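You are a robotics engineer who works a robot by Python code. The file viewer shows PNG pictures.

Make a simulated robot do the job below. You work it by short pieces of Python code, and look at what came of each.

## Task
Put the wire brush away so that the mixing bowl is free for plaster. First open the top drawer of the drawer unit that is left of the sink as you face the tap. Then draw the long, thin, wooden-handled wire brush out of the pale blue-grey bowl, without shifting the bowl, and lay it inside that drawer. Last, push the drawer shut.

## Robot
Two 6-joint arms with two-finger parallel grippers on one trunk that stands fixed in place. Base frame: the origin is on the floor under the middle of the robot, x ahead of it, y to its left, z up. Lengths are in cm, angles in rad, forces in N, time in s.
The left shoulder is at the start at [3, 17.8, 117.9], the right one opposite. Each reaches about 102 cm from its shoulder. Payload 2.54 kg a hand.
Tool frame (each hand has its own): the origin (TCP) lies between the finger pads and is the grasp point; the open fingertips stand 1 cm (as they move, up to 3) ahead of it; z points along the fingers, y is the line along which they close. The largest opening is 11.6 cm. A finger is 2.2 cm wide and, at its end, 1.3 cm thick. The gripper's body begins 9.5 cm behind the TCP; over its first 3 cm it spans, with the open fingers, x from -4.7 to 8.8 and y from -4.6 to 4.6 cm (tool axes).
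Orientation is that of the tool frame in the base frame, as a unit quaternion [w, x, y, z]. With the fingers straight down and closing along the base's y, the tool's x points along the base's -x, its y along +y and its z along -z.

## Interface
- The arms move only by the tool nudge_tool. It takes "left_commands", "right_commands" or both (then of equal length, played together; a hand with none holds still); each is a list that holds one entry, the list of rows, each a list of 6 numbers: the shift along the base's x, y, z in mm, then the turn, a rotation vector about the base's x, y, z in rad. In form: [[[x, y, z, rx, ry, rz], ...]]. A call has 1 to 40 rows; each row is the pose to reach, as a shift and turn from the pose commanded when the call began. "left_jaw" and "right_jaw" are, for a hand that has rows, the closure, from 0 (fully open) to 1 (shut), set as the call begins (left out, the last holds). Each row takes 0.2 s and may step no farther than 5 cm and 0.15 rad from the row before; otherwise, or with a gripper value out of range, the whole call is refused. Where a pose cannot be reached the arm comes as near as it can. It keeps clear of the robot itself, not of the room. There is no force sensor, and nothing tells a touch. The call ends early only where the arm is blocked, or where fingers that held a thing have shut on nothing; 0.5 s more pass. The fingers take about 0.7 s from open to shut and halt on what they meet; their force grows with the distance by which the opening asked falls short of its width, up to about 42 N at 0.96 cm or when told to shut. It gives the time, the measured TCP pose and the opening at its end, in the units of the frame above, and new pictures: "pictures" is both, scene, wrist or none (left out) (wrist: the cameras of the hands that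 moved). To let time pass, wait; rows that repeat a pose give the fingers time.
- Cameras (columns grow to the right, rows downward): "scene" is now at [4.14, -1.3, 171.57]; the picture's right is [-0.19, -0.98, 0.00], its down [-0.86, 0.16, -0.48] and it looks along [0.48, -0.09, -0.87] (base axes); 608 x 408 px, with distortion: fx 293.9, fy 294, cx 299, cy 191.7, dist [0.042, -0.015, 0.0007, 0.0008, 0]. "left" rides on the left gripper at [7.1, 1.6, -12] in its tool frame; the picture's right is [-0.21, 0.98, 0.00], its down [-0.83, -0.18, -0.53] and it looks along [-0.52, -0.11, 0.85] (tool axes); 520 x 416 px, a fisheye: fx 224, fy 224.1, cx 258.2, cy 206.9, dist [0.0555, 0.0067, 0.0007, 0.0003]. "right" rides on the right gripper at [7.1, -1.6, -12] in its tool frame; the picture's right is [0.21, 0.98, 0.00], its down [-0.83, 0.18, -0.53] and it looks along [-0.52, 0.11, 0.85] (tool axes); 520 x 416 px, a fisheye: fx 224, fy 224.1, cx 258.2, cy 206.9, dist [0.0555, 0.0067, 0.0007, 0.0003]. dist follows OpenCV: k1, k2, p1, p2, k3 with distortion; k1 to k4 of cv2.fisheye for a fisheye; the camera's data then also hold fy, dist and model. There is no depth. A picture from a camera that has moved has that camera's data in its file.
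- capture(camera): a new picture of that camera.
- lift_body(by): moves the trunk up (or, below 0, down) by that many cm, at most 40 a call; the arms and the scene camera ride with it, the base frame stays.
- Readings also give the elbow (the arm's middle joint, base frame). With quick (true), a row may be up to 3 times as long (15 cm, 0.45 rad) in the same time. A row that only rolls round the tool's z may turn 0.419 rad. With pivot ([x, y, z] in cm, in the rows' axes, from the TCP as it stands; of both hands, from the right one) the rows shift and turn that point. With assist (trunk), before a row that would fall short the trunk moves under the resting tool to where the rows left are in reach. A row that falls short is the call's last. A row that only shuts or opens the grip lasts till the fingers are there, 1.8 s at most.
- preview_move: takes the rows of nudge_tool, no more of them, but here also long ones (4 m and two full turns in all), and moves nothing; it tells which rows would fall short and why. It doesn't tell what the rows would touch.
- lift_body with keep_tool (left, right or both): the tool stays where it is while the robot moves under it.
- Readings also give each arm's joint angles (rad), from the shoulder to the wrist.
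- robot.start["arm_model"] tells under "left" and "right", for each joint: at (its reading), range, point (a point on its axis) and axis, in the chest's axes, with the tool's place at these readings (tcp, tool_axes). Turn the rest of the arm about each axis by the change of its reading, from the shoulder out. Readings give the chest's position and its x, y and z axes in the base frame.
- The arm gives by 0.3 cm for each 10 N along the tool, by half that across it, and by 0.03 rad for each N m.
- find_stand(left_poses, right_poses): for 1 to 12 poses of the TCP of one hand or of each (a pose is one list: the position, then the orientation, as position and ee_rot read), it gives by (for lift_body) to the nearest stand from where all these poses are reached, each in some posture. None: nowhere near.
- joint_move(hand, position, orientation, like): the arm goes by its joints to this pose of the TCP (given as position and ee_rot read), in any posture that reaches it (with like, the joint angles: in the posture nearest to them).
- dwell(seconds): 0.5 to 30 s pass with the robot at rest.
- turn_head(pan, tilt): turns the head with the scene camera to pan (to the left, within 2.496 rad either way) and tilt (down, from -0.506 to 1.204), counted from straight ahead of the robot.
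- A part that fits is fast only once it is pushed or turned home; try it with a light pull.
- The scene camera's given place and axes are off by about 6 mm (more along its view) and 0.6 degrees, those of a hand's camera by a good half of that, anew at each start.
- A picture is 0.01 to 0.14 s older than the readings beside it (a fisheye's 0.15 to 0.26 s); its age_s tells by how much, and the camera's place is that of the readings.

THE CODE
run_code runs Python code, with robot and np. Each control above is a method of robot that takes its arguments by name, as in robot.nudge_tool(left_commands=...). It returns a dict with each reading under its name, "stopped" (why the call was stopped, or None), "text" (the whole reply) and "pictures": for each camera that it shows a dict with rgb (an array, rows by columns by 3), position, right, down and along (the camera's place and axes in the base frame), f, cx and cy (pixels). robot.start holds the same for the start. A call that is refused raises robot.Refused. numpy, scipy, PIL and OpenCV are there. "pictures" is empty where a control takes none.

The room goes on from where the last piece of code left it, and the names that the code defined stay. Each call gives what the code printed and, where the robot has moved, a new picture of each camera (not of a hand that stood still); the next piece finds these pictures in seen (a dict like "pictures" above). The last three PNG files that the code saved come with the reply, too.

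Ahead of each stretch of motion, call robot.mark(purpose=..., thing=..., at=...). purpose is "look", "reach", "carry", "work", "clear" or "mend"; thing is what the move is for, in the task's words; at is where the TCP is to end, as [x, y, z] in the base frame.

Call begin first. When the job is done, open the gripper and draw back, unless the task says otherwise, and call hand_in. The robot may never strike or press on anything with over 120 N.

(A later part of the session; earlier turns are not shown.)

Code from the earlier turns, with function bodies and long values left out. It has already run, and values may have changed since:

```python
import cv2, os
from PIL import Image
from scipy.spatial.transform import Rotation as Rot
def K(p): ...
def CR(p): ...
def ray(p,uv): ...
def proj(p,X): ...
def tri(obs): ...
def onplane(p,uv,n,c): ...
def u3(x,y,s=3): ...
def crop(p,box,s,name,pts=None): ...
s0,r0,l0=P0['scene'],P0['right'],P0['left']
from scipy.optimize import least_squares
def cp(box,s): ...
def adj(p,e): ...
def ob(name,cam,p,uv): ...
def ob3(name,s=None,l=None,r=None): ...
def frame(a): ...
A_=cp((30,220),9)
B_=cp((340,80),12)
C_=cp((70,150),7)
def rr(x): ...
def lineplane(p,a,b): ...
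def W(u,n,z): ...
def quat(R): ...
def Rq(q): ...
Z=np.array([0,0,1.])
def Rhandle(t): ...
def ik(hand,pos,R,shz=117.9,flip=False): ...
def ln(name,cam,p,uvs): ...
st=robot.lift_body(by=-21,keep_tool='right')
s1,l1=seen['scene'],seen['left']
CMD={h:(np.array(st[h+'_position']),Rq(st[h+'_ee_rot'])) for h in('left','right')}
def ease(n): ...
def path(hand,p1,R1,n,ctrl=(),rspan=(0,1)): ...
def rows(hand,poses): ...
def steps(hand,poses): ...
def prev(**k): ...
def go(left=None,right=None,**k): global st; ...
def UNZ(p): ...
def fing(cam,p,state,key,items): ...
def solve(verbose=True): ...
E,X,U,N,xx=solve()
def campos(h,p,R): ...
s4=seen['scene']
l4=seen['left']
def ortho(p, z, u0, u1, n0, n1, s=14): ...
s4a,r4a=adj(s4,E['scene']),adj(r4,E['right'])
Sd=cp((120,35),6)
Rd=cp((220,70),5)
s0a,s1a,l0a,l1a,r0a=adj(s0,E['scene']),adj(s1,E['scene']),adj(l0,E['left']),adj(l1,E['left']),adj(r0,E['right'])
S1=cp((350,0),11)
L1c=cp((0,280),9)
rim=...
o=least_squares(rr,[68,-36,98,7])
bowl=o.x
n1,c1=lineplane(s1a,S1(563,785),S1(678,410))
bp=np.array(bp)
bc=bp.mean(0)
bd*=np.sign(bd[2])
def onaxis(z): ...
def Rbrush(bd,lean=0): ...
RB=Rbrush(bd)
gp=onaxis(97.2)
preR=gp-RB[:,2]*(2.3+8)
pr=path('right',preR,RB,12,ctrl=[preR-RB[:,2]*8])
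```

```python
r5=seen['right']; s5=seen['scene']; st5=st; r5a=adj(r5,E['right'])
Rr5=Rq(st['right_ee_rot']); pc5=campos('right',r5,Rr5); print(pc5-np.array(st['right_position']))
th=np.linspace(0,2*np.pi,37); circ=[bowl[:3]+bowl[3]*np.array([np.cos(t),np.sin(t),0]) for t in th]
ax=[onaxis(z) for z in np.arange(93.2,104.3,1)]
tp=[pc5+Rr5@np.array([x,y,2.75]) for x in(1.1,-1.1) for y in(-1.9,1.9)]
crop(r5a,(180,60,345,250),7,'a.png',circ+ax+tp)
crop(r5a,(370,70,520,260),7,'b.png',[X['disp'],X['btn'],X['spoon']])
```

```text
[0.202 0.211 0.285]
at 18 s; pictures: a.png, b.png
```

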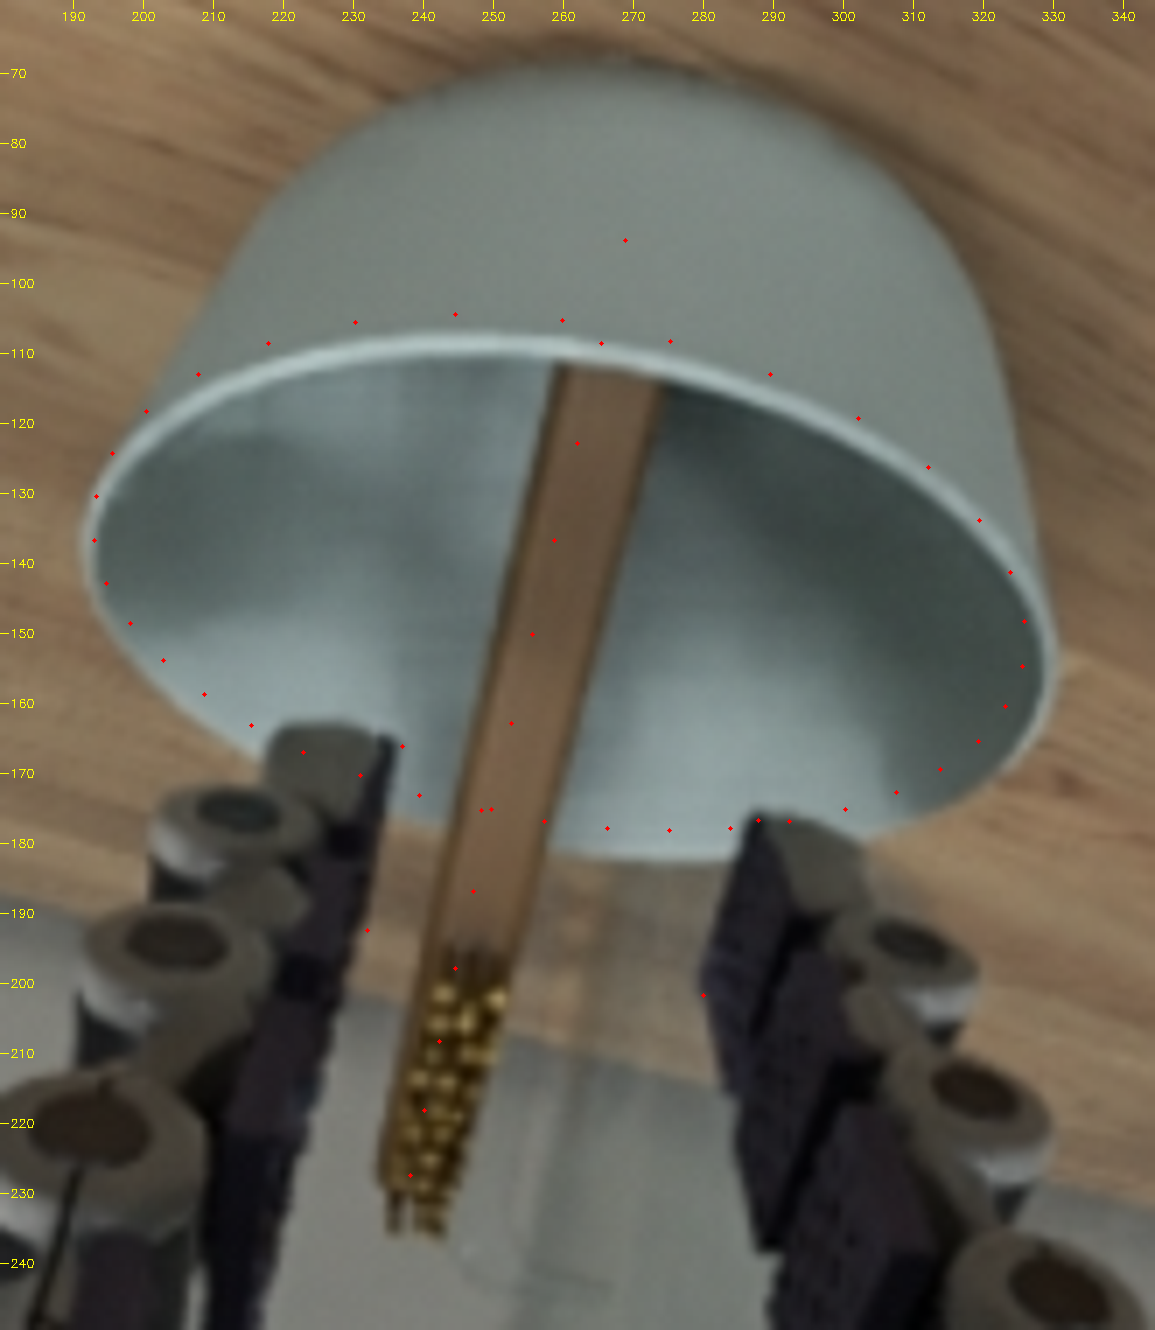

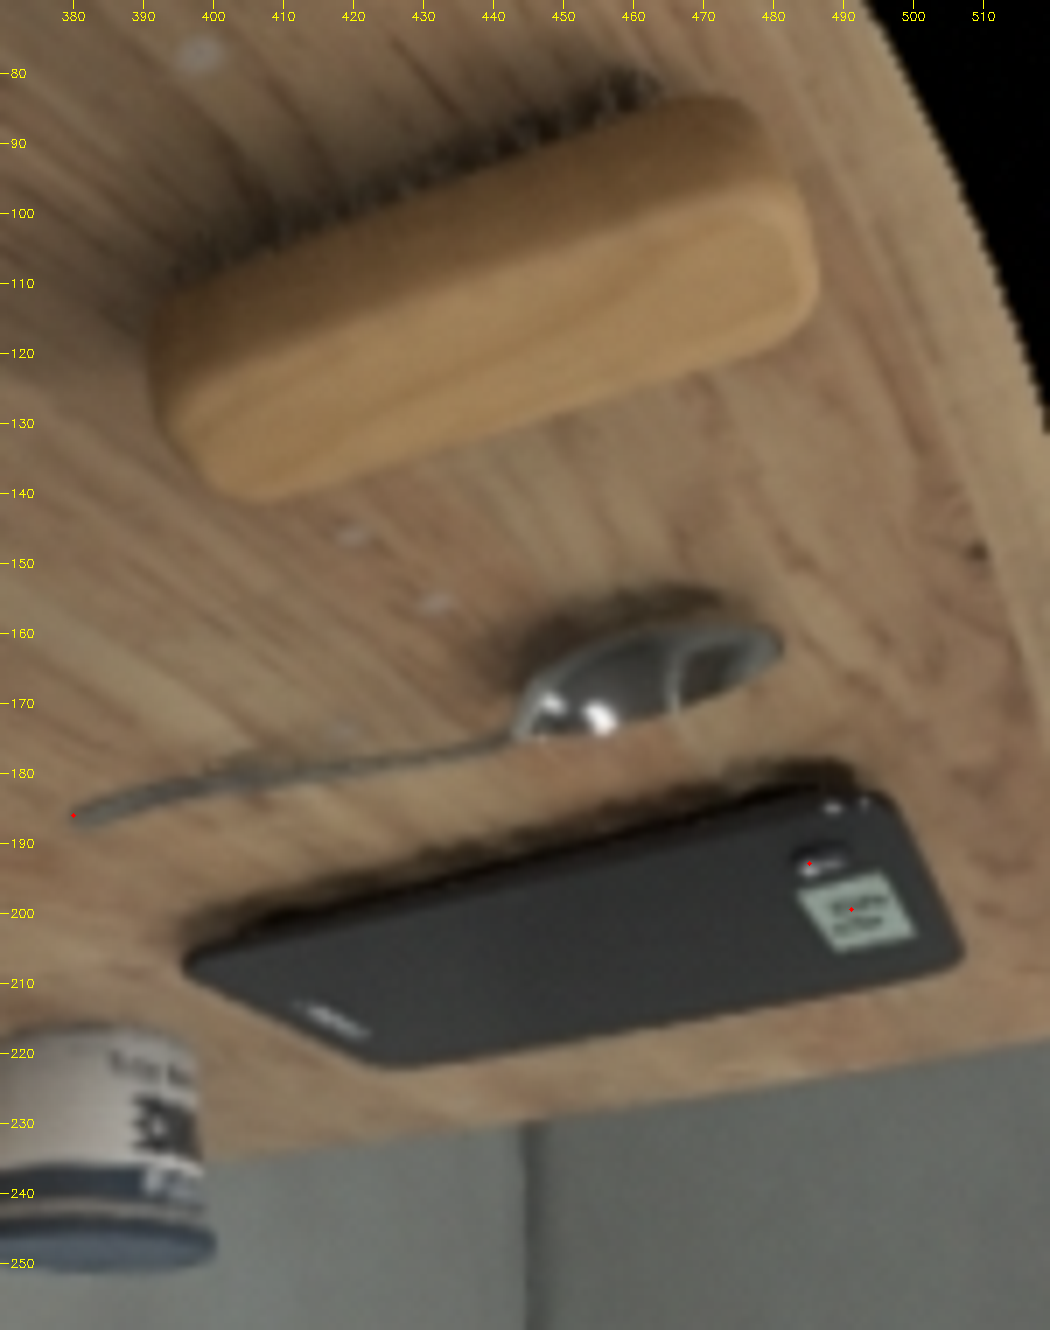

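```python
R5=cp((180,60),7); l4a=adj(l4,E['left']); L4=cp((50,5),10); S4=cp((380,10),14)
rim5=[(r5a,R5(*q)) for q in[(88,545),(115,470),(200,400),(320,358),(460,343),(600,359),(720,394),(850,451),(960,523),(1035,610),(1049,670),(1010,755),(900,822),(700,857),(580,852),(420,818),(230,738),(140,655)]]
rim=rim[:44]+rim5*2
o=least_squares(rr,[68,-36,98,7]); bowl=o.x; print('bowl',UNZ(bowl[:3]),bowl[3],np.round(o.fun[:62],2))
# edges: (camera, lateral sign (+ = toward +U), normal sign (+ = bristle side), pixels)
ED=[(r5a,-1,1,[R5(553,365),R5(493,620),R5(443,840),R5(378,1170)]),(r5a,1,1,[R5(670,388),R5(608,630),R5(549,850),R5(522,950)]),
(s4a,1,1,[S4(255,840),S4(310,660)]),(s4a,-1,1,[S4(338,860),S4(405,660),S4(486,385)]),
(l0a,-1,1,[A_(420,375),A_(388,530)]),(l0a,1,-1,[A_(463,405),A_(436,565),A_(407,738)]),(l0a,1,1,[A_(446,400),A_(418,560)]),
(l1a,-1,1,[L1c(324,455),L1c(316,580)]),(l1a,1,-1,[L1c(377,490),L1c(370,600),L1c(367,745)]),
(l4a,1,-1,[L4(243,205),L4(198,292)]),(l4a,1,1,[L4(222,195),L4(180,280)])]
def bfr(x):
    d=np.array([np.cos(x[0])*np.cos(x[1]),np.sin(x[0])*np.cos(x[1]),np.sin(x[1])]); y=np.cross(Z,d); y/=np.linalg.norm(y); n=np.cross(d,y)
    return gp+y*x[2]+n*x[3],d,y,n
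def br(x):
    c,d,y,n=bfr(x); r=[]
    for p,sy,sn,uvs in ED:
        for uv in uvs:
            o_,dd=ray(p,uv); m=np.cross(c+sy*y*x[4]/2+sn*n*x[5]/2-o_,d); r.append(dd@m/np.linalg.norm(m)*p['f']/.7)
    for sy in(1,-1):
        e=c+sy*y*x[4]/2-n*x[5]/2; e=e+d*(bowl[2]-e[2])/d[2]; r.append((np.linalg.norm(e[:2]-bowl[:2])-bowl[3]+.1)/.2)
    return r
o=least_squares(br,[np.arctan2(bd[1],bd[0]),.74,0,0,1.5,.9]); bx=o.x; print(bx,np.round(o.fun,1))
c,d,y,n=bfr(bx); print(UNZ(c),UNZ(d),'in tool',Rr5.T@(c-pc5),Rr5.T@d)
e=c-n*bx[5]/2; print('rim contact s',(bowl[2]-e[2])/d[2])
for nm,q in[('bristle start',R5(478,948)),('tip',R5(400,1190))]:
    Pq=onplane(r5a,q,n,n@c+bx[5]/2); print(nm,(Pq-c)@d)
print('floor end s',(91.8-e[2])/d[2], 'bowl centre lateral',(bowl[:3]-c)@y)
```

```text
bowl [ 18.032 -77.933  98.73 ] 6.2328074664843145 [ 0.24  0.1  -0.14 -0.55 -0.67 -0.66 -0.49 -0.09 -0.14  0.27  0.32  0.4
  0.22 -0.12 -0.17  0.2   0.21  0.02 -0.16 -0.28 -0.37  0.26  0.15  0.09
 -0.27 -0.1   0.06  0.11  0.18  0.23  0.09 -0.06 -0.01 -0.02 -0.15 -0.44
  0.57  0.42  0.28 -0.17 -0.16 -0.65 -0.71 -0.6   0.08 -0.03 -0.12 -0.17
 -0.18 -0.26 -0.34 -0.32 -0.16  0.09  0.21  0.29  0.36  0.51  0.56  0.42
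  0.34  0.09]
[-0.517  0.813  0.156 -0.372  1.565  1.725] [ 0.4  0.3  0.2 -1.4 -1.1 -1.3 -0.8 -0.5  0.2 -0.1  0.5  0.6 -0.1  0.6
  0.1  2.7  1.4  0.7  1.8  0.6 -0.4 -0.9  2.5  2.   1.   2.9  2.2 -0.9
 -1.5 -3.  -3.1]
[ 18.736 -80.428  96.945] [ 0.182 -0.663  0.726] in tool [ 0.131 -0.272 10.856] [-0.997 -0.017 -0.072]
rim contact s 3.2736254390623394
bristle start 5.047526583567147
tip 9.87468148778437
floor end s -6.267059921532755 bowl centre lateral -0.019495236630294125
at 18 s; pictures: none, as the robot has not moved
```

```python
cc=robot.capture(camera='right'); r6=cc['pictures']['right']; print(r6['position'],r5['position'],r6['along'],r5['along'])
g5=cv2.cvtColor(r5['rgb'],cv2.COLOR_RGB2GRAY).astype(np.float32); g6=cv2.cvtColor(r6['rgb'],cv2.COLOR_RGB2GRAY).astype(np.float32)
print(cv2.phaseCorrelate(g5[60:160,180:340],g6[60:160,180:340]))
def rimpts(x,th):
    e1=np.array([np.cos(x[5]),np.sin(x[5]),0]); e2=np.cross(Z,e1)
    return x[:3]+np.outer(np.cos(th)*x[3],e1)+np.outer(np.sin(th)*x[4],e2)+np.outer(x[6]*np.cos(2*th)+x[7]*np.sin(2*th),Z)
TH=np.linspace(0,2*np.pi,721)
def re(x):
    Pq=rimpts(x,TH); c_={}; r=[]
    for p,uv in rim[:62]:
        if id(p) not in c_: c_[id(p)]=proj(p,Pq)
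        q=c_[id(p)]; i=np.argmin(np.linalg.norm(q[:-1]-uv,axis=1)); t=q[i+1]-q[i]; t/=np.linalg.norm(t); w=uv-q[i]; r.append(t[0]*w[1]-t[1]*w[0])
    return r+[x[6]*10,x[7]*10]
o=least_squares(re,[*bowl[:3],6.5,5.9,-.5,0,0],diff_step=1e-4); be=o.x; print(UNZ(be[:3]),be[3:],np.round(o.fun,1))
def br2(x):
    r=br(x)[:-2]; c,d,y,n=bfr(x); e1=np.array([np.cos(be[5]),np.sin(be[5]),0]); e2=np.cross(Z,e1)
    for sy in(1,-1):
        e=c+sy*y*x[4]/2-n*x[5]/2; e=e+d*(be[2]-e[2])/d[2]-be[:3]; r.append((np.hypot(e@e1/be[3],e@e2/be[4])-1)*6.2/.2*wc)
    return r
for wc in(0.001,1):
    o=least_squares(br2,[np.arctan2(bd[1],bd[0]),.74,0,0,1.5,.9]); bx=o.x; print(bx,np.round(o.fun,1),o.fun[-2:]/wc*.2)
    c,d,y,n=bfr(bx); print(UNZ(c),UNZ(d),'in tool',Rr5.T@(c-pc5),Rr5.T@d)
    e=c-n*bx[5]/2; print('rim contact s',(be[2]-e[2])/d[2])
    for nm,q in[('bristle start',R5(478,948)),('tip',R5(400,1190))]:
        Pq=onplane(r5a,q,n,n@c+bx[5]/2); print(nm,(Pq-c)@d)
    print('floor end s',(91.8-e[2])/d[2], 'bowl centre lateral',(be[:3]-c)@y)
```

```text
[ 51.39 -35.04 109.11] [ 51.39 -35.04 109.11] [ 0.895 -0.352 -0.274] [ 0.895 -0.352 -0.274]
((-0.019354260107206755, -0.009634430709546393), 0.9752069926857948)
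[ 17.977 -77.51   99.046] [ 6.013  6.204 -0.623  0.043 -0.011] [ 1.   0.9  0.5 -0.3 -1.1 -1.4 -0.8 -0.4 -0.5  0.8  1.1  1.2  0.6 -0.3
 -0.2  1.1  1.3 -0.2 -0.8 -0.7 -0.8  1.5  0.6  0.2 -1.  -0.4  0.5  0.9
  1.2  1.2  0.6 -0.1  0.1  0.2 -0.2 -1.3  2.   1.7  1.6  1.1  0.9 -0.5
 -1.4 -1.3  0.6 -0.4 -0.7 -0.5 -0.  -0.5 -1.3 -1.6 -1.1  0.1  0.5  0.3
  0.6  1.   1.2  0.8  1.1  0.3  0.4 -0.1]
[-0.503  0.75   0.175  0.331  1.61   0.708] [-0.   0.2  0.5 -0.6 -0.4 -0.5  0.1  0.4  0.1  0.   0.2  0.5  0.1 -0.3
  0.1  0.1 -0.2  0.1  1.1  0.9 -0.9 -0.6 -0.3 -0.1 -0.1 -0.   0.4 -0.1
  0.1 -0.  -0. ] [-1.247 -1.216]
[ 18.62  -79.944  97.442] [ 0.203 -0.703  0.682] in tool [ 0.162 -0.244 10.154] [-1.    -0.008 -0.01 ]
rim contact s 2.731745110618351
bristle start 5.0732808154956075
tip 10.148487720468498
floor end s -7.8933326256562175 bowl centre lateral 0.05934319057979262
[-0.51   0.785  0.162 -0.073  1.583  1.301] [ 0.2  0.3  0.3 -1.  -0.9 -1.  -0.4 -0.1  0.1 -0.   0.4  0.6 -0.1  0.2
  0.1  1.6  0.8  0.5  1.5  0.7 -0.6 -0.8  1.4  1.2  0.6  1.7  1.5 -0.6
 -0.8 -1.9 -1.7] [-0.371 -0.346]
[ 18.685 -80.215  97.148] [ 0.192 -0.681  0.707] in tool [ 0.155 -0.26  10.558] [-0.999 -0.013 -0.044]
rim contact s 3.334977595073151
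bristle start 5.05916819979502
tip 9.991639514576578
floor end s -6.915690275359726 bowl centre lateral 0.05203029241193467
at 18 s; pictures: none, as the robot has not moved
```

```python
wc=.001; bx=least_squares(br2,[np.arctan2(bd[1],bd[0]),.74,0,0,1.5,.9]).x; c,d,y,n=bfr(bx)
box=[c+d*s+sy*y*bx[4]/2+sn*n*bx[5]/2 for s in np.arange(-2,10.2,1.) for sy,sn in((1,-1),(-1,1))]
rp=list(rimpts(be,np.linspace(0,2*np.pi,37)))
crop(l0a,(50,238,100,308),16,'a.png',rp+box); crop(l1a,(5,295,65,370),14,'b.png',rp+box); crop(s4a,(378,10,435,95),14,'c.png',rp+box)
Pq,e=tri([(l0a,A_(436,560)),(r5a,R5(547,850)),(l1a,L1c(373,553))]); print(UNZ(Pq),e,(Pq-c)@d,(Pq-c)@y,(Pq-c)@n)
Pq,e=tri([(s4a,S4(462,478)),(r5a,R5(447,826))]); print(UNZ(Pq),e,(Pq-c)@d,(Pq-c)@y,(Pq-c)@n)
```

```text
[ 20.094 -82.389  99.272] [array([ 0.1, -0.4]), array([-0.6, -2.4]), array([-0. ,  1.6])] 3.265664502957975 0.7356439902335233 -0.5422619669520198
[ 18.322 -82.032  99.864] [array([-0.1,  0.1]), array([-0.4,  0.1])] 3.058149934106748 -0.867042975276298 0.460071198593286
at 18 s; pictures: a.png, b.png, c.png
```

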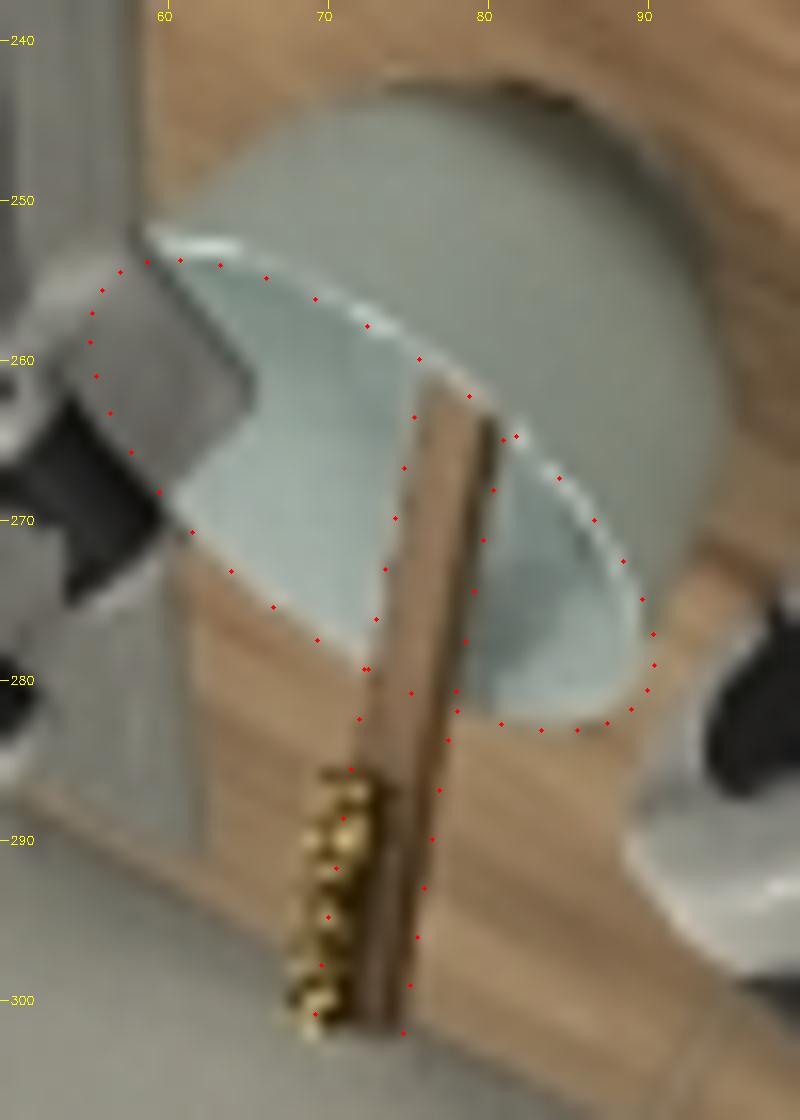

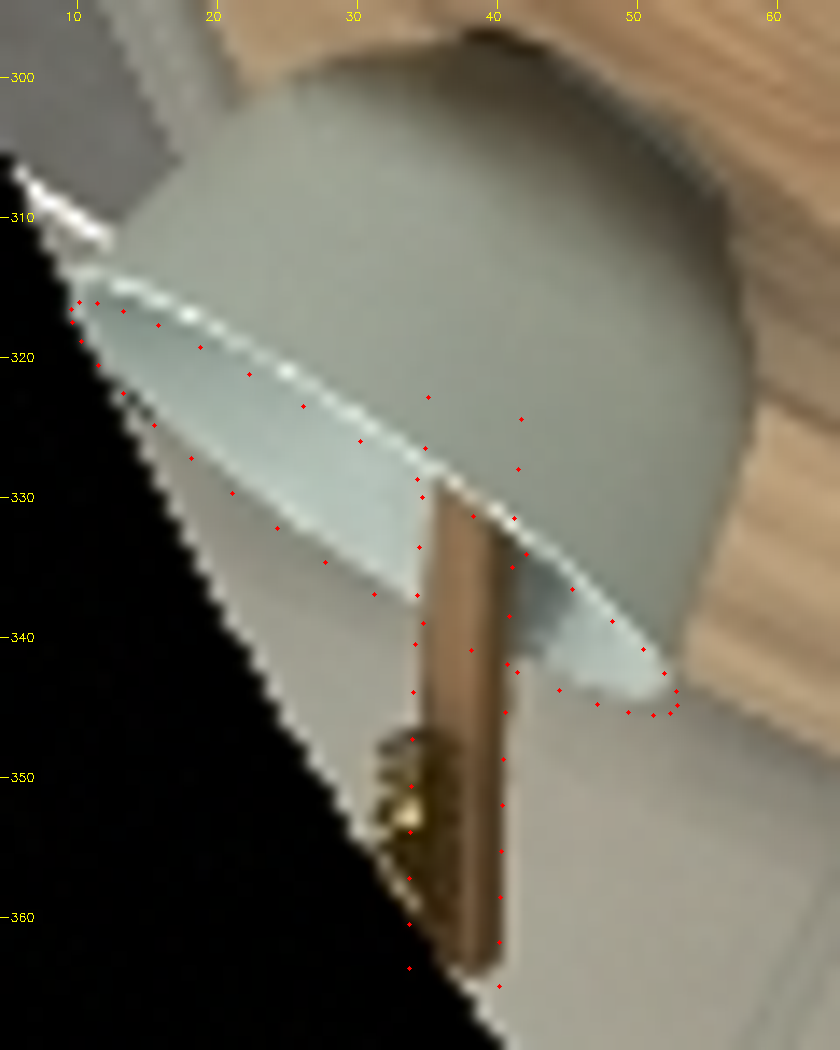

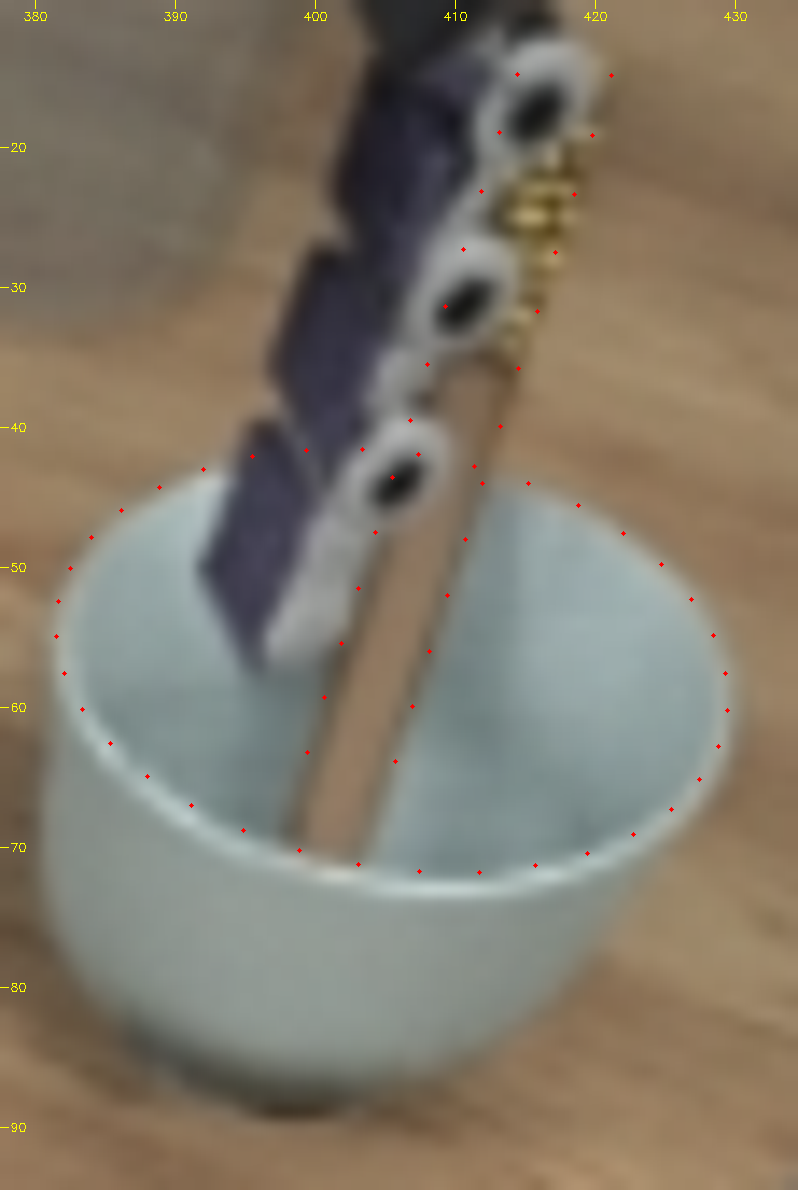

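```python
cams=[l0a,l1a,l4a,s0a,s1a,r0a,r5a]; ids={id(p):i for i,p in enumerate(cams)}; ids[id(s4a)]=4
def joint(x):
    ps=[adj(p,x[10+6*i:16+6*i]) for i,p in enumerate(cams)]; r=[]
    b=x[6:10]; Pq=rimpts(np.r_[b,b[3],0,0,0],TH); qs=[proj(p,Pq) for p in ps]
    for p,uv in rim[:62]:
        q=qs[ids[id(p)]]; i=np.argmin(np.linalg.norm(q[:-1]-uv,axis=1)); t=q[i+1]-q[i]; t/=np.linalg.norm(t); w=uv-q[i]; r.append((t[0]*w[1]-t[1]*w[0])/.6)
    c,d,y,n=bfr(x)
    for p,sy,sn,uvs in ED:
        for uv in uvs:
            o_,dd=ray(ps[ids[id(p)]],uv); m=np.cross(c+sy*y*x[4]/2+sn*n*x[5]/2-o_,d); r.append(dd@m/np.linalg.norm(m)*p['f']/.6)
    for sy in(1,-1):
        e=c+sy*y*x[4]/2-n*x[5]/2; e=e+d*(b[2]-e[2])/d[2]; r.append((np.linalg.norm(e[:2]-b[:2])-b[3]+.25)/.3*wc)
    return np.r_[r,x[10:]/np.tile([.15,.15,.15,.003,.003,.003],len(cams))]
for wc in(.001,1):
    o=least_squares(joint,np.r_[bx,be[:3],6.1,np.zeros(6*len(cams))],max_nfev=20); xj=o.x
    c,d,y,n=bfr(xj); pfix=adj(r5a,xj[-6:]); dR=CR(pfix)@CR(r5a).T; Rt=dR@Rr5; pt=pfix['position']+dR@(pc5-r5a['position'])
    print(o.cost,xj[:6],UNZ(xj[6:9]),xj[9],'gap',o.fun[-44:-42]*.3/wc,'tcp fix',pt-pc5)
    print(' in tool',Rt.T@(c-pt),Rt.T@d,'rim centre',Rt.T@(xj[6:9]-pt))
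bxj=xj[:6]; bowlj=xj[6:10]
# clearance of fingertip corners from the wall (radius shrinks about 0.2 cm per cm of depth)
for s in(0,.5,1):
  for past in(.7,1.):
    cl=[]
    for xx_ in(-1.1,1.1):
        for yy in(-2.9,2.9):
            q=c+d*(s+xx_)+y*yy-n*past; dep=bowlj[2]-q[2]; cl.append(bowlj[3]-.2-.22*dep-np.linalg.norm(q[:2]-bowlj[:2]))
    print(s,past,np.round(cl,2))
```

```text
19.49965764887932 [-0.501  0.756  0.169  0.255  1.62   0.685] [ 17.837 -77.262  99.145] 6.086108712017557 gap [-0.565 -0.563] tcp fix [-0.125  0.072 -0.143]
 in tool [-0.013 -0.238 10.221] [-1.    -0.008 -0.013] rim centre [ 0.89  -0.21   7.001]
20.867203401865414 [-0.503  0.761  0.161  0.12   1.62   0.792] [ 17.814 -77.214  99.177] 6.076468404356848 gap [-0.218 -0.219] tcp fix [-0.147  0.075 -0.13 ]
 in tool [-0.02  -0.235 10.38 ] [-1.    -0.009 -0.018] rim centre [ 0.901 -0.208  6.965]
0 0.7 [1.24 1.24 0.36 0.36]
0 1.0 [1.05 1.05 0.14 0.13]
0.5 0.7 [1.06 1.06 0.13 0.13]
0.5 1.0 [ 0.86  0.86 -0.1  -0.1 ]
1 0.7 [ 0.87  0.87 -0.11 -0.11]
1 1.0 [ 0.66  0.66 -0.33 -0.33]
at 18 s; pictures: none, as the robot has not moved
```

```python
GR=CMD['right'][0]+Rr5@np.array([0.7,-0.24,8.2])
go(right=path('right',GR,RB,8),right_jaw=0.75)
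```

```text
None
clock: 20.5
left_position: [61.85, 17.88, 80.05]
left_ee_rot: [0.213, -0.317, 0.765, -0.519]
left_grip_width: 1.12
left_joint angles: [0.361, 0.829, 0.0, 2.848, 1.161, 1.182, 0.164]
left_elbow: [27.39, 27.16, 120.76]
right_position: [67.99, -42.85, 98.23]
right_ee_rot: [0.35, 0.229, 0.904, -0.09]
right_grip_width: 2.87
right_joint angles: [0.33, 0.375, 0.0, 1.979, -0.148, 0.841, 0.222]
right_elbow: [15.26, -22.22, 129.86]
right joints allow a turn about the tool's z of: [2.793, -3.142]
trunk travel left (down, up): [-1.7, 52.3]
chest position: [0.44, 0.03, 96.71]
chest axes: [[1.0, 0.0, -0.0036], [0.0, 1.0, 0.0001], [0.0036, -0.0001, 1.0]]
head pan, tilt: [-0.187, 1.063]
right unz [ 17.73  -78.386  98.23 ] err [-0.037  0.051 -0.067] rot err [-0.003 -0.    -0.   ]
at 20 s; pictures: scene, right
```

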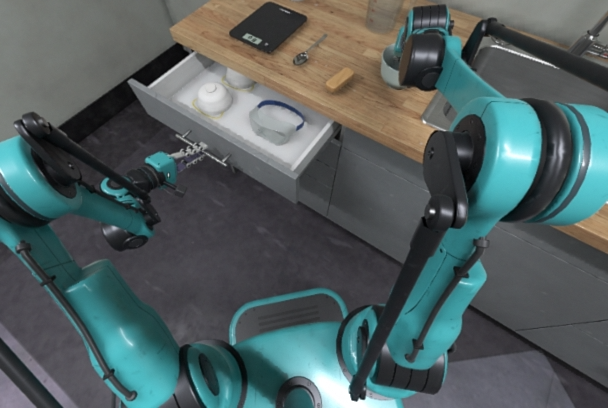

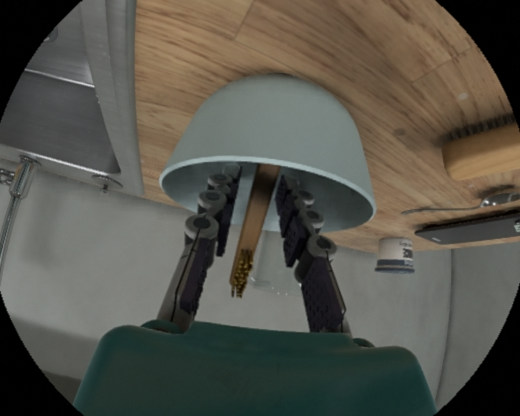

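```python
r7=seen['right']; r7a=adj(r7,E['right']); Rr7=Rq(st['right_ee_rot']); pc7=campos('right',r7,Rr7); print(pc7-np.array(st['right_position']))
c,d,y,n=bfr(bxj); print(Rr7.T@(c-pc7))
box=[c+d*s+sy*y*bxj[4]/2+sn*n*bxj[5]/2 for s in np.arange(-2,10.2,1.) for sy,sn in((1,1),(-1,1))]
rp=list(rimpts(np.r_[bowlj,bowlj[3],0,0,0],np.linspace(0,2*np.pi,37)))
q=dict(r7a); q['rgb']=(255*(r7['rgb']/255.)**.7).astype(np.uint8)
crop(q,(155,140,385,310),6,'a.png',rp+box)
```

```text
[0.087 0.139 0.164]
[-0.643  0.236  2.084]
at 20 s; pictures: a.png
```

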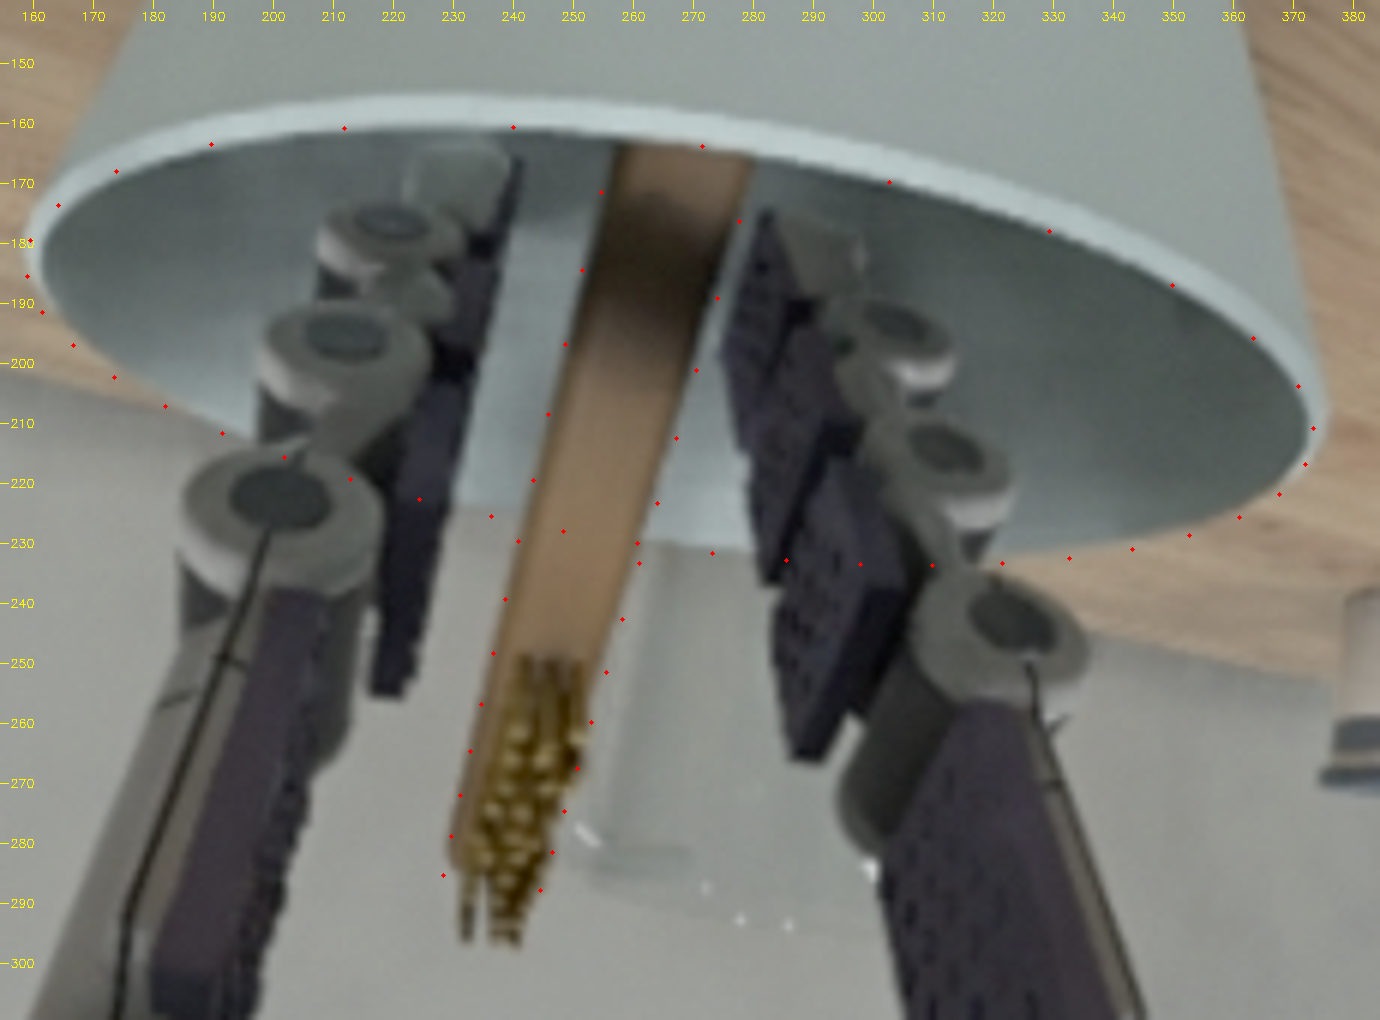

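```python
R7=cp((155,140),6)
for nm,a,b in[('bristle start',R5(478,948),R7(550,657)),('tip corner',R5(380,1187),R7(449,868))]:
    Pq,e=tri([(r5a,a),(r7a,b)]); print(nm,Rr7.T@(Pq-pc7),e)
for zt in(1.7,2.0,2.3):
    out=[]
    for p,qs in((r7a,[R7(612,148),R7(757,160),R7(520,530),R7(636,535)]),(r5a,[R5(553,365),R5(670,388),R5(443,840),R5(549,850)])):
        v=[(Rr7.T@(onplane(p,q,Rr7[:,2],Rr7[:,2]@pc7+zt)-pc7))[1] for q in qs]; out.append(np.round([v[1]-v[0],v[3]-v[2],(v[0]+v[1])/2,(v[2]+v[3])/2],2))
    print(zt,out)
for q in(R7(524,158),R7(762,208)): print('tip',Rr7.T@(onplane(r7a,q,Rr7[:,0],Rr7[:,0]@pc7+1.1)-pc7))
```

```text
bristle start [-6.197  0.322  2.33 ] [array([-0.3, -0. ]), array([0.4, 0. ])]
tip corner [-11.557  -0.46    2.371] [array([-0.2, -0. ]), array([0.3, 0. ])]
1.7 [array([1.61, 1.5 , 0.24, 0.14]), array([1.65, 1.66, 0.3 , 0.23])]
2.0 [array([1.64, 1.53, 0.28, 0.18]), array([1.67, 1.68, 0.32, 0.25])]
2.3 [array([1.68, 1.57, 0.32, 0.22]), array([1.69, 1.7 , 0.34, 0.27])]
tip [ 1.1   -1.475  2.969]
tip [1.1   1.515 2.939]
at 20 s; pictures: none, as the robot has not moved
```

```python
GR=CMD['right'][0]+Rr7@np.array([0,0.24,0.35])
go(right=[(GR,RB)])
go(right=[(GR,RB)],right_jaw=0.92)
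```

```text
None
clock: 21.0
left_position: [61.85, 17.88, 80.05]
left_ee_rot: [0.213, -0.317, 0.765, -0.519]
left_grip_width: 1.12
left_joint angles: [0.361, 0.829, 0.0, 2.848, 1.161, 1.182, 0.164]
left_elbow: [27.39, 27.16, 120.76]
right_position: [68.29, -42.74, 98.22]
right_ee_rot: [0.35, 0.229, 0.904, -0.09]
right_grip_width: 2.87
right_joint angles: [0.326, 0.386, 0.0, 1.981, -0.152, 0.841, 0.227]
right_elbow: [15.34, -22.12, 129.48]
right joints allow a turn about the tool's z of: [2.793, -3.142]
trunk travel left (down, up): [-1.7, 52.3]
chest position: [0.45, 0.03, 96.71]
chest axes: [[1.0, 0.0, -0.0037], [0.0, 1.0, 0.0001], [0.0037, -0.0001, 1.0]]
head pan, tilt: [-0.187, 1.063]
right unz [ 18.02  -78.521  98.22 ] err [-0.044  0.075  0.182] rot err [-0.003 -0.    -0.   ]
None
clock: 22.0
left_position: [61.85, 17.88, 80.05]
left_ee_rot: [0.213, -0.317, 0.765, -0.519]
left_grip_width: 1.12
left_joint angles: [0.361, 0.829, 0.0, 2.848, 1.161, 1.182, 0.164]
left_elbow: [27.39, 27.16, 120.76]
right_position: [68.24, -42.7, 98.21]
right_ee_rot: [0.348, 0.229, 0.905, -0.089]
right_grip_width: 1.61
right_joint angles: [0.326, 0.386, 0.0, 1.981, -0.154, 0.845, 0.227]
right_elbow: [15.34, -22.12, 129.48]
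right joints allow a turn about the tool's z of: [2.793, -3.142]
trunk travel left (down, up): [-1.7, 52.3]
chest position: [0.44, 0.03, 96.71]
chest axes: [[1.0, 0.0, -0.0036], [0.0, 1.0, 0.0001], [0.0036, -0.0001, 1.0]]
head pan, tilt: [-0.187, 1.063]
right unz [ 18.013 -78.457  98.21 ] err [-0.051  0.139  0.172] rot err [0.    0.004 0.001]
at 22 s; pictures: scene, right
```

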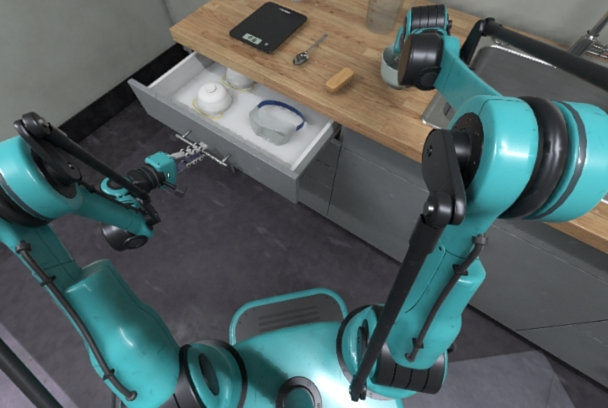

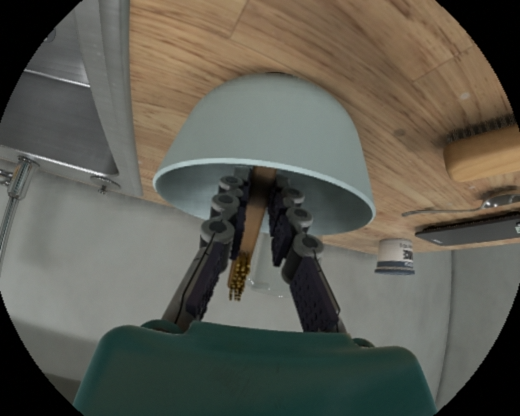

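```python
r8=seen['right']
dh=np.r_[d[:2],0]/np.linalg.norm(d[:2])
up=GR+Z*12+dh*1.0
robot.mark(purpose='carry',thing='wire brush',at=[float(v) for v in W(51,-43.8,78.9)])
pr=path('right',up,RB,10); r=prev(right=pr)
if 'every row' in r['text']: go(right=pr)
```

```text
right steps (np.float64(1.8213423398856505), 9.50821158781621e-17)
every row is in reach
None
clock: 24.4
left_position: [61.85, 17.88, 80.05]
left_ee_rot: [0.213, -0.317, 0.765, -0.519]
left_grip_width: 1.12
left_joint angles: [0.361, 0.829, 0.0, 2.848, 1.161, 1.182, 0.164]
left_elbow: [27.39, 27.16, 120.76]
right_position: [69.2, -43.18, 110.01]
right_ee_rot: [0.351, 0.229, 0.904, -0.088]
right_grip_width: 1.61
right_joint angles: [0.328, 0.333, 0.0, 1.627, -0.15, 0.841, 0.225]
right_elbow: [14.08, -21.54, 130.2]
right joints allow a turn about the tool's z of: [2.793, -3.142]
trunk travel left (down, up): [-1.7, 52.3]
chest position: [0.44, 0.03, 96.71]
chest axes: [[1.0, 0.0, -0.0036], [0.0, 1.0, 0.0001], [0.0036, -0.0001, 1.0]]
head pan, tilt: [-0.187, 1.063]
right unz [ 18.352 -79.476 110.01 ] err [ 0.009  0.081 -0.028] rot err [ 0.    -0.003  0.001]
at 24 s; pictures: scene, right
```

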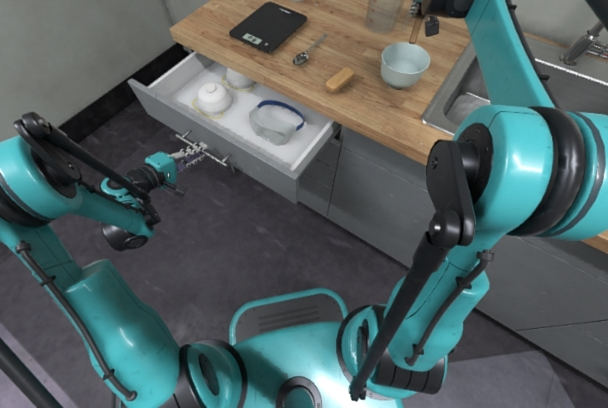

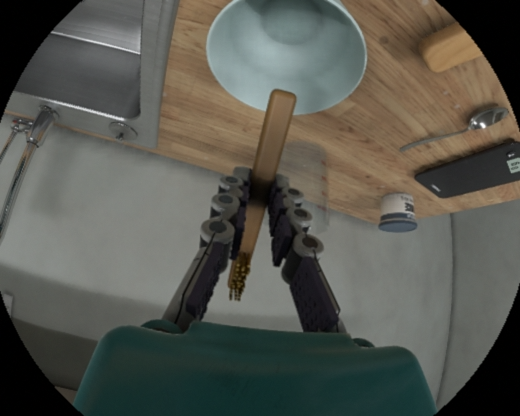

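```python
r9=seen['right']; s9=seen['scene']; r9a=adj(r9,E['right']); Rr9=Rq(st['right_ee_rot']); pc9=campos('right',r9,Rr9)
for nm,q in[('end',(284,90)),('endL',(271,95)),('endR',(296,99)),('bristle',(245,253))]:
    print(nm,Rr9.T@(onplane(r9a,q,Rr9[:,2],Rr9[:,2]@pc9+1.85)-pc9))
Image.fromarray(np.hstack([s4['rgb'][20:100,365:445],s9['rgb'][20:100,365:445]])).resize((1280,640),Image.BICUBIC).save('a.png')
RP=np.array([-U,np.cross(-Z,-U),-Z]).T
hov=W(51,-43.8,91)
pr=path('right',hov,RP,20,ctrl=[W(30,-62,112),W(50,-44,108)],rspan=(0,.9))
for p,R in pr[::2]: print(UNZ(p),UNZ(p+R@[7.5,0,2.7]),UNZ(p+R@[-11.6,0,2.7]),ik('right',p,R,96.8).round(2))
r=prev(right=pr+[(W(51,-43.8,78.5),RP)])
```

```text
end [ 6.969 -0.051  1.85 ]
endL [ 6.486 -0.736  1.85 ]
endR [6.624 0.794 1.85 ]
bristle [-6.245  0.155  1.85 ]
[ 18.578 -79.203 110.077] [ 17.452 -75.609 103.052] [ 21.648 -89.168 115.832] [ 0.32  0.34  0.    1.63 -0.15  0.85 -0.22]
[ 20.436 -76.52  110.317] [ 18.81  -72.835 103.438] [ 24.39  -86.391 115.682] [ 0.28  0.31  0.    1.61 -0.14  0.89 -0.18]
[ 24.114 -71.618 110.495] [ 21.571 -67.867 103.937] [ 29.631 -81.13  115.07 ] [ 0.2   0.28  0.    1.59 -0.13  0.96 -0.11]
[ 29.385 -65.234 110.144] [ 25.65  -61.604 104.11 ] [ 36.816 -73.9   113.542] [ 0.07  0.27  0.    1.56 -0.12  1.05 -0.04]
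[ 35.566 -58.397 108.788] [ 30.566 -55.2   103.467] [ 44.851 -65.603 110.713] [-0.07  0.32  0.    1.54 -0.11  1.17  0.04]
[ 41.583 -52.246 106.139] [ 35.465 -49.813 101.644] [ 52.286 -57.459 106.484] [-0.19  0.44  0.    1.55 -0.08  1.3   0.14]
[ 46.366 -47.686 102.296] [ 39.441 -46.237  98.623] [ 57.845 -50.66  101.182] [-0.28  0.58  0.    1.57 -0.04  1.42  0.27]
[ 49.335 -45.051  97.85 ] [ 41.953 -44.609  94.875] [ 60.994 -45.928  95.581] [-0.32  0.72  0.    1.6  -0.01  1.53  0.39]
[ 50.643 -44.008  93.811] [ 43.143 -44.008  91.111] [ 62.243 -44.008  91.111] [-0.34  0.8   0.    1.67 -0.    1.57  0.45]
[ 50.977 -43.806  91.34 ] [ 43.477 -43.806  88.64 ] [ 62.577 -43.806  88.64 ] [-0.35  0.82  0.    1.73 -0.    1.57  0.44]
right steps (np.float64(12.5), 0.12352600994565976)
every row is in reach
at 24 s; pictures: scene, a.png
```

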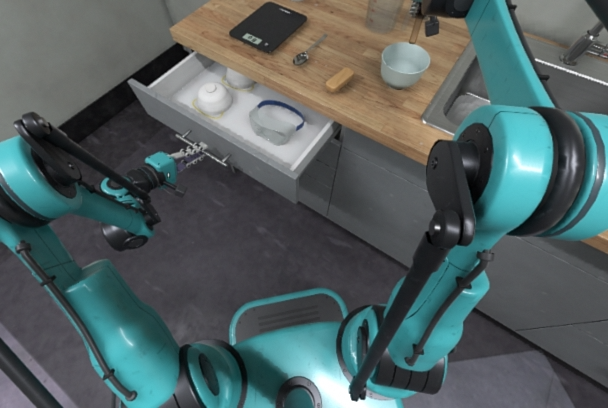

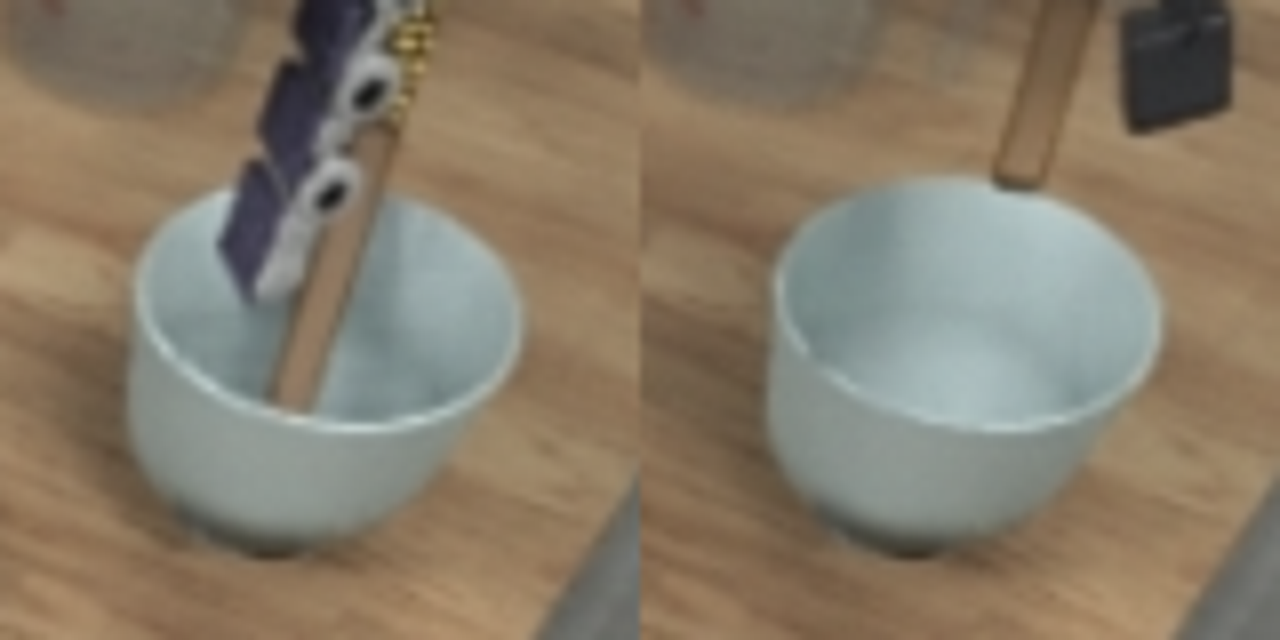

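```python
print(steps('right',pr))
go(right=pr)
```

```text
(np.float64(4.705697072096511), 0.12352600994565976)
None
clock: 29.3
left_position: [61.84, 17.88, 80.05]
left_ee_rot: [0.214, -0.317, 0.765, -0.518]
left_grip_width: 1.12
left_joint angles: [0.36, 0.826, 0.0, 2.85, 1.157, 1.175, 0.166]
left_elbow: [27.14, 26.89, 120.68]
right_position: [66.94, 5.2, 91.13]
right_ee_rot: [0.0, -0.38, 0.925, 0.002]
right_grip_width: 1.61
right_joint angles: [-0.344, 0.799, 0.0, 1.738, 0.003, 1.567, -0.436]
right_elbow: [26.72, -9.72, 121.43]
right joints allow a turn about the tool's z of: [3.316, -2.443]
trunk travel left (down, up): [-1.7, 52.3]
chest position: [0.3, 0.06, 96.76]
chest axes: [[1.0, 0.0, -0.0038], [0.0, 1.0, -0.0009], [0.0038, 0.0009, 1.0]]
head pan, tilt: [-0.187, 1.063]
right unz [ 50.985 -43.687  91.13 ] err [-0.015  0.113  0.13 ] rot err [ 0.004  0.002 -0.006]
at 29 s; pictures: scene, right
```

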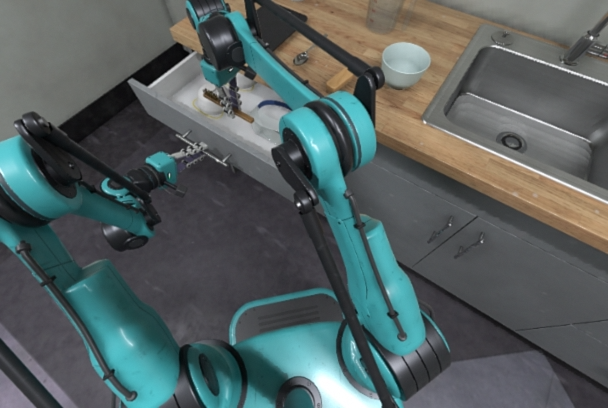

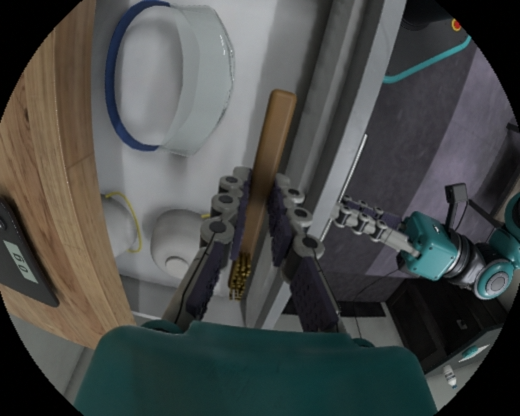

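```python
r10=seen['right']; s10=seen['scene']; r10a=adj(r10,E['right']); s10a=adj(s10,E['scene']); Rr10=Rq(st['right_ee_rot']); pc10=campos('right',r10,Rr10); print(UNZ(pc10),UNZ(r10a['position']))
crop(r10a,(90,0,410,335),4,'a.png')
Image.fromarray(np.vstack([ortho(p,75.5,25,90,-72,-32,16) for p in(s4a,r10a)])).save('b.png')
crop(s10a,(185,65,285,145),12,'c.png',[pc10+Rr10@np.array([x,yy,1.85]) for x in(7,-11.5) for yy in(-.8,.8)])
```

```text
[ 51.232 -43.689  91.237] [ 43.969 -45.376 103.502]
at 29 s; pictures: a.png, b.png, c.png
```

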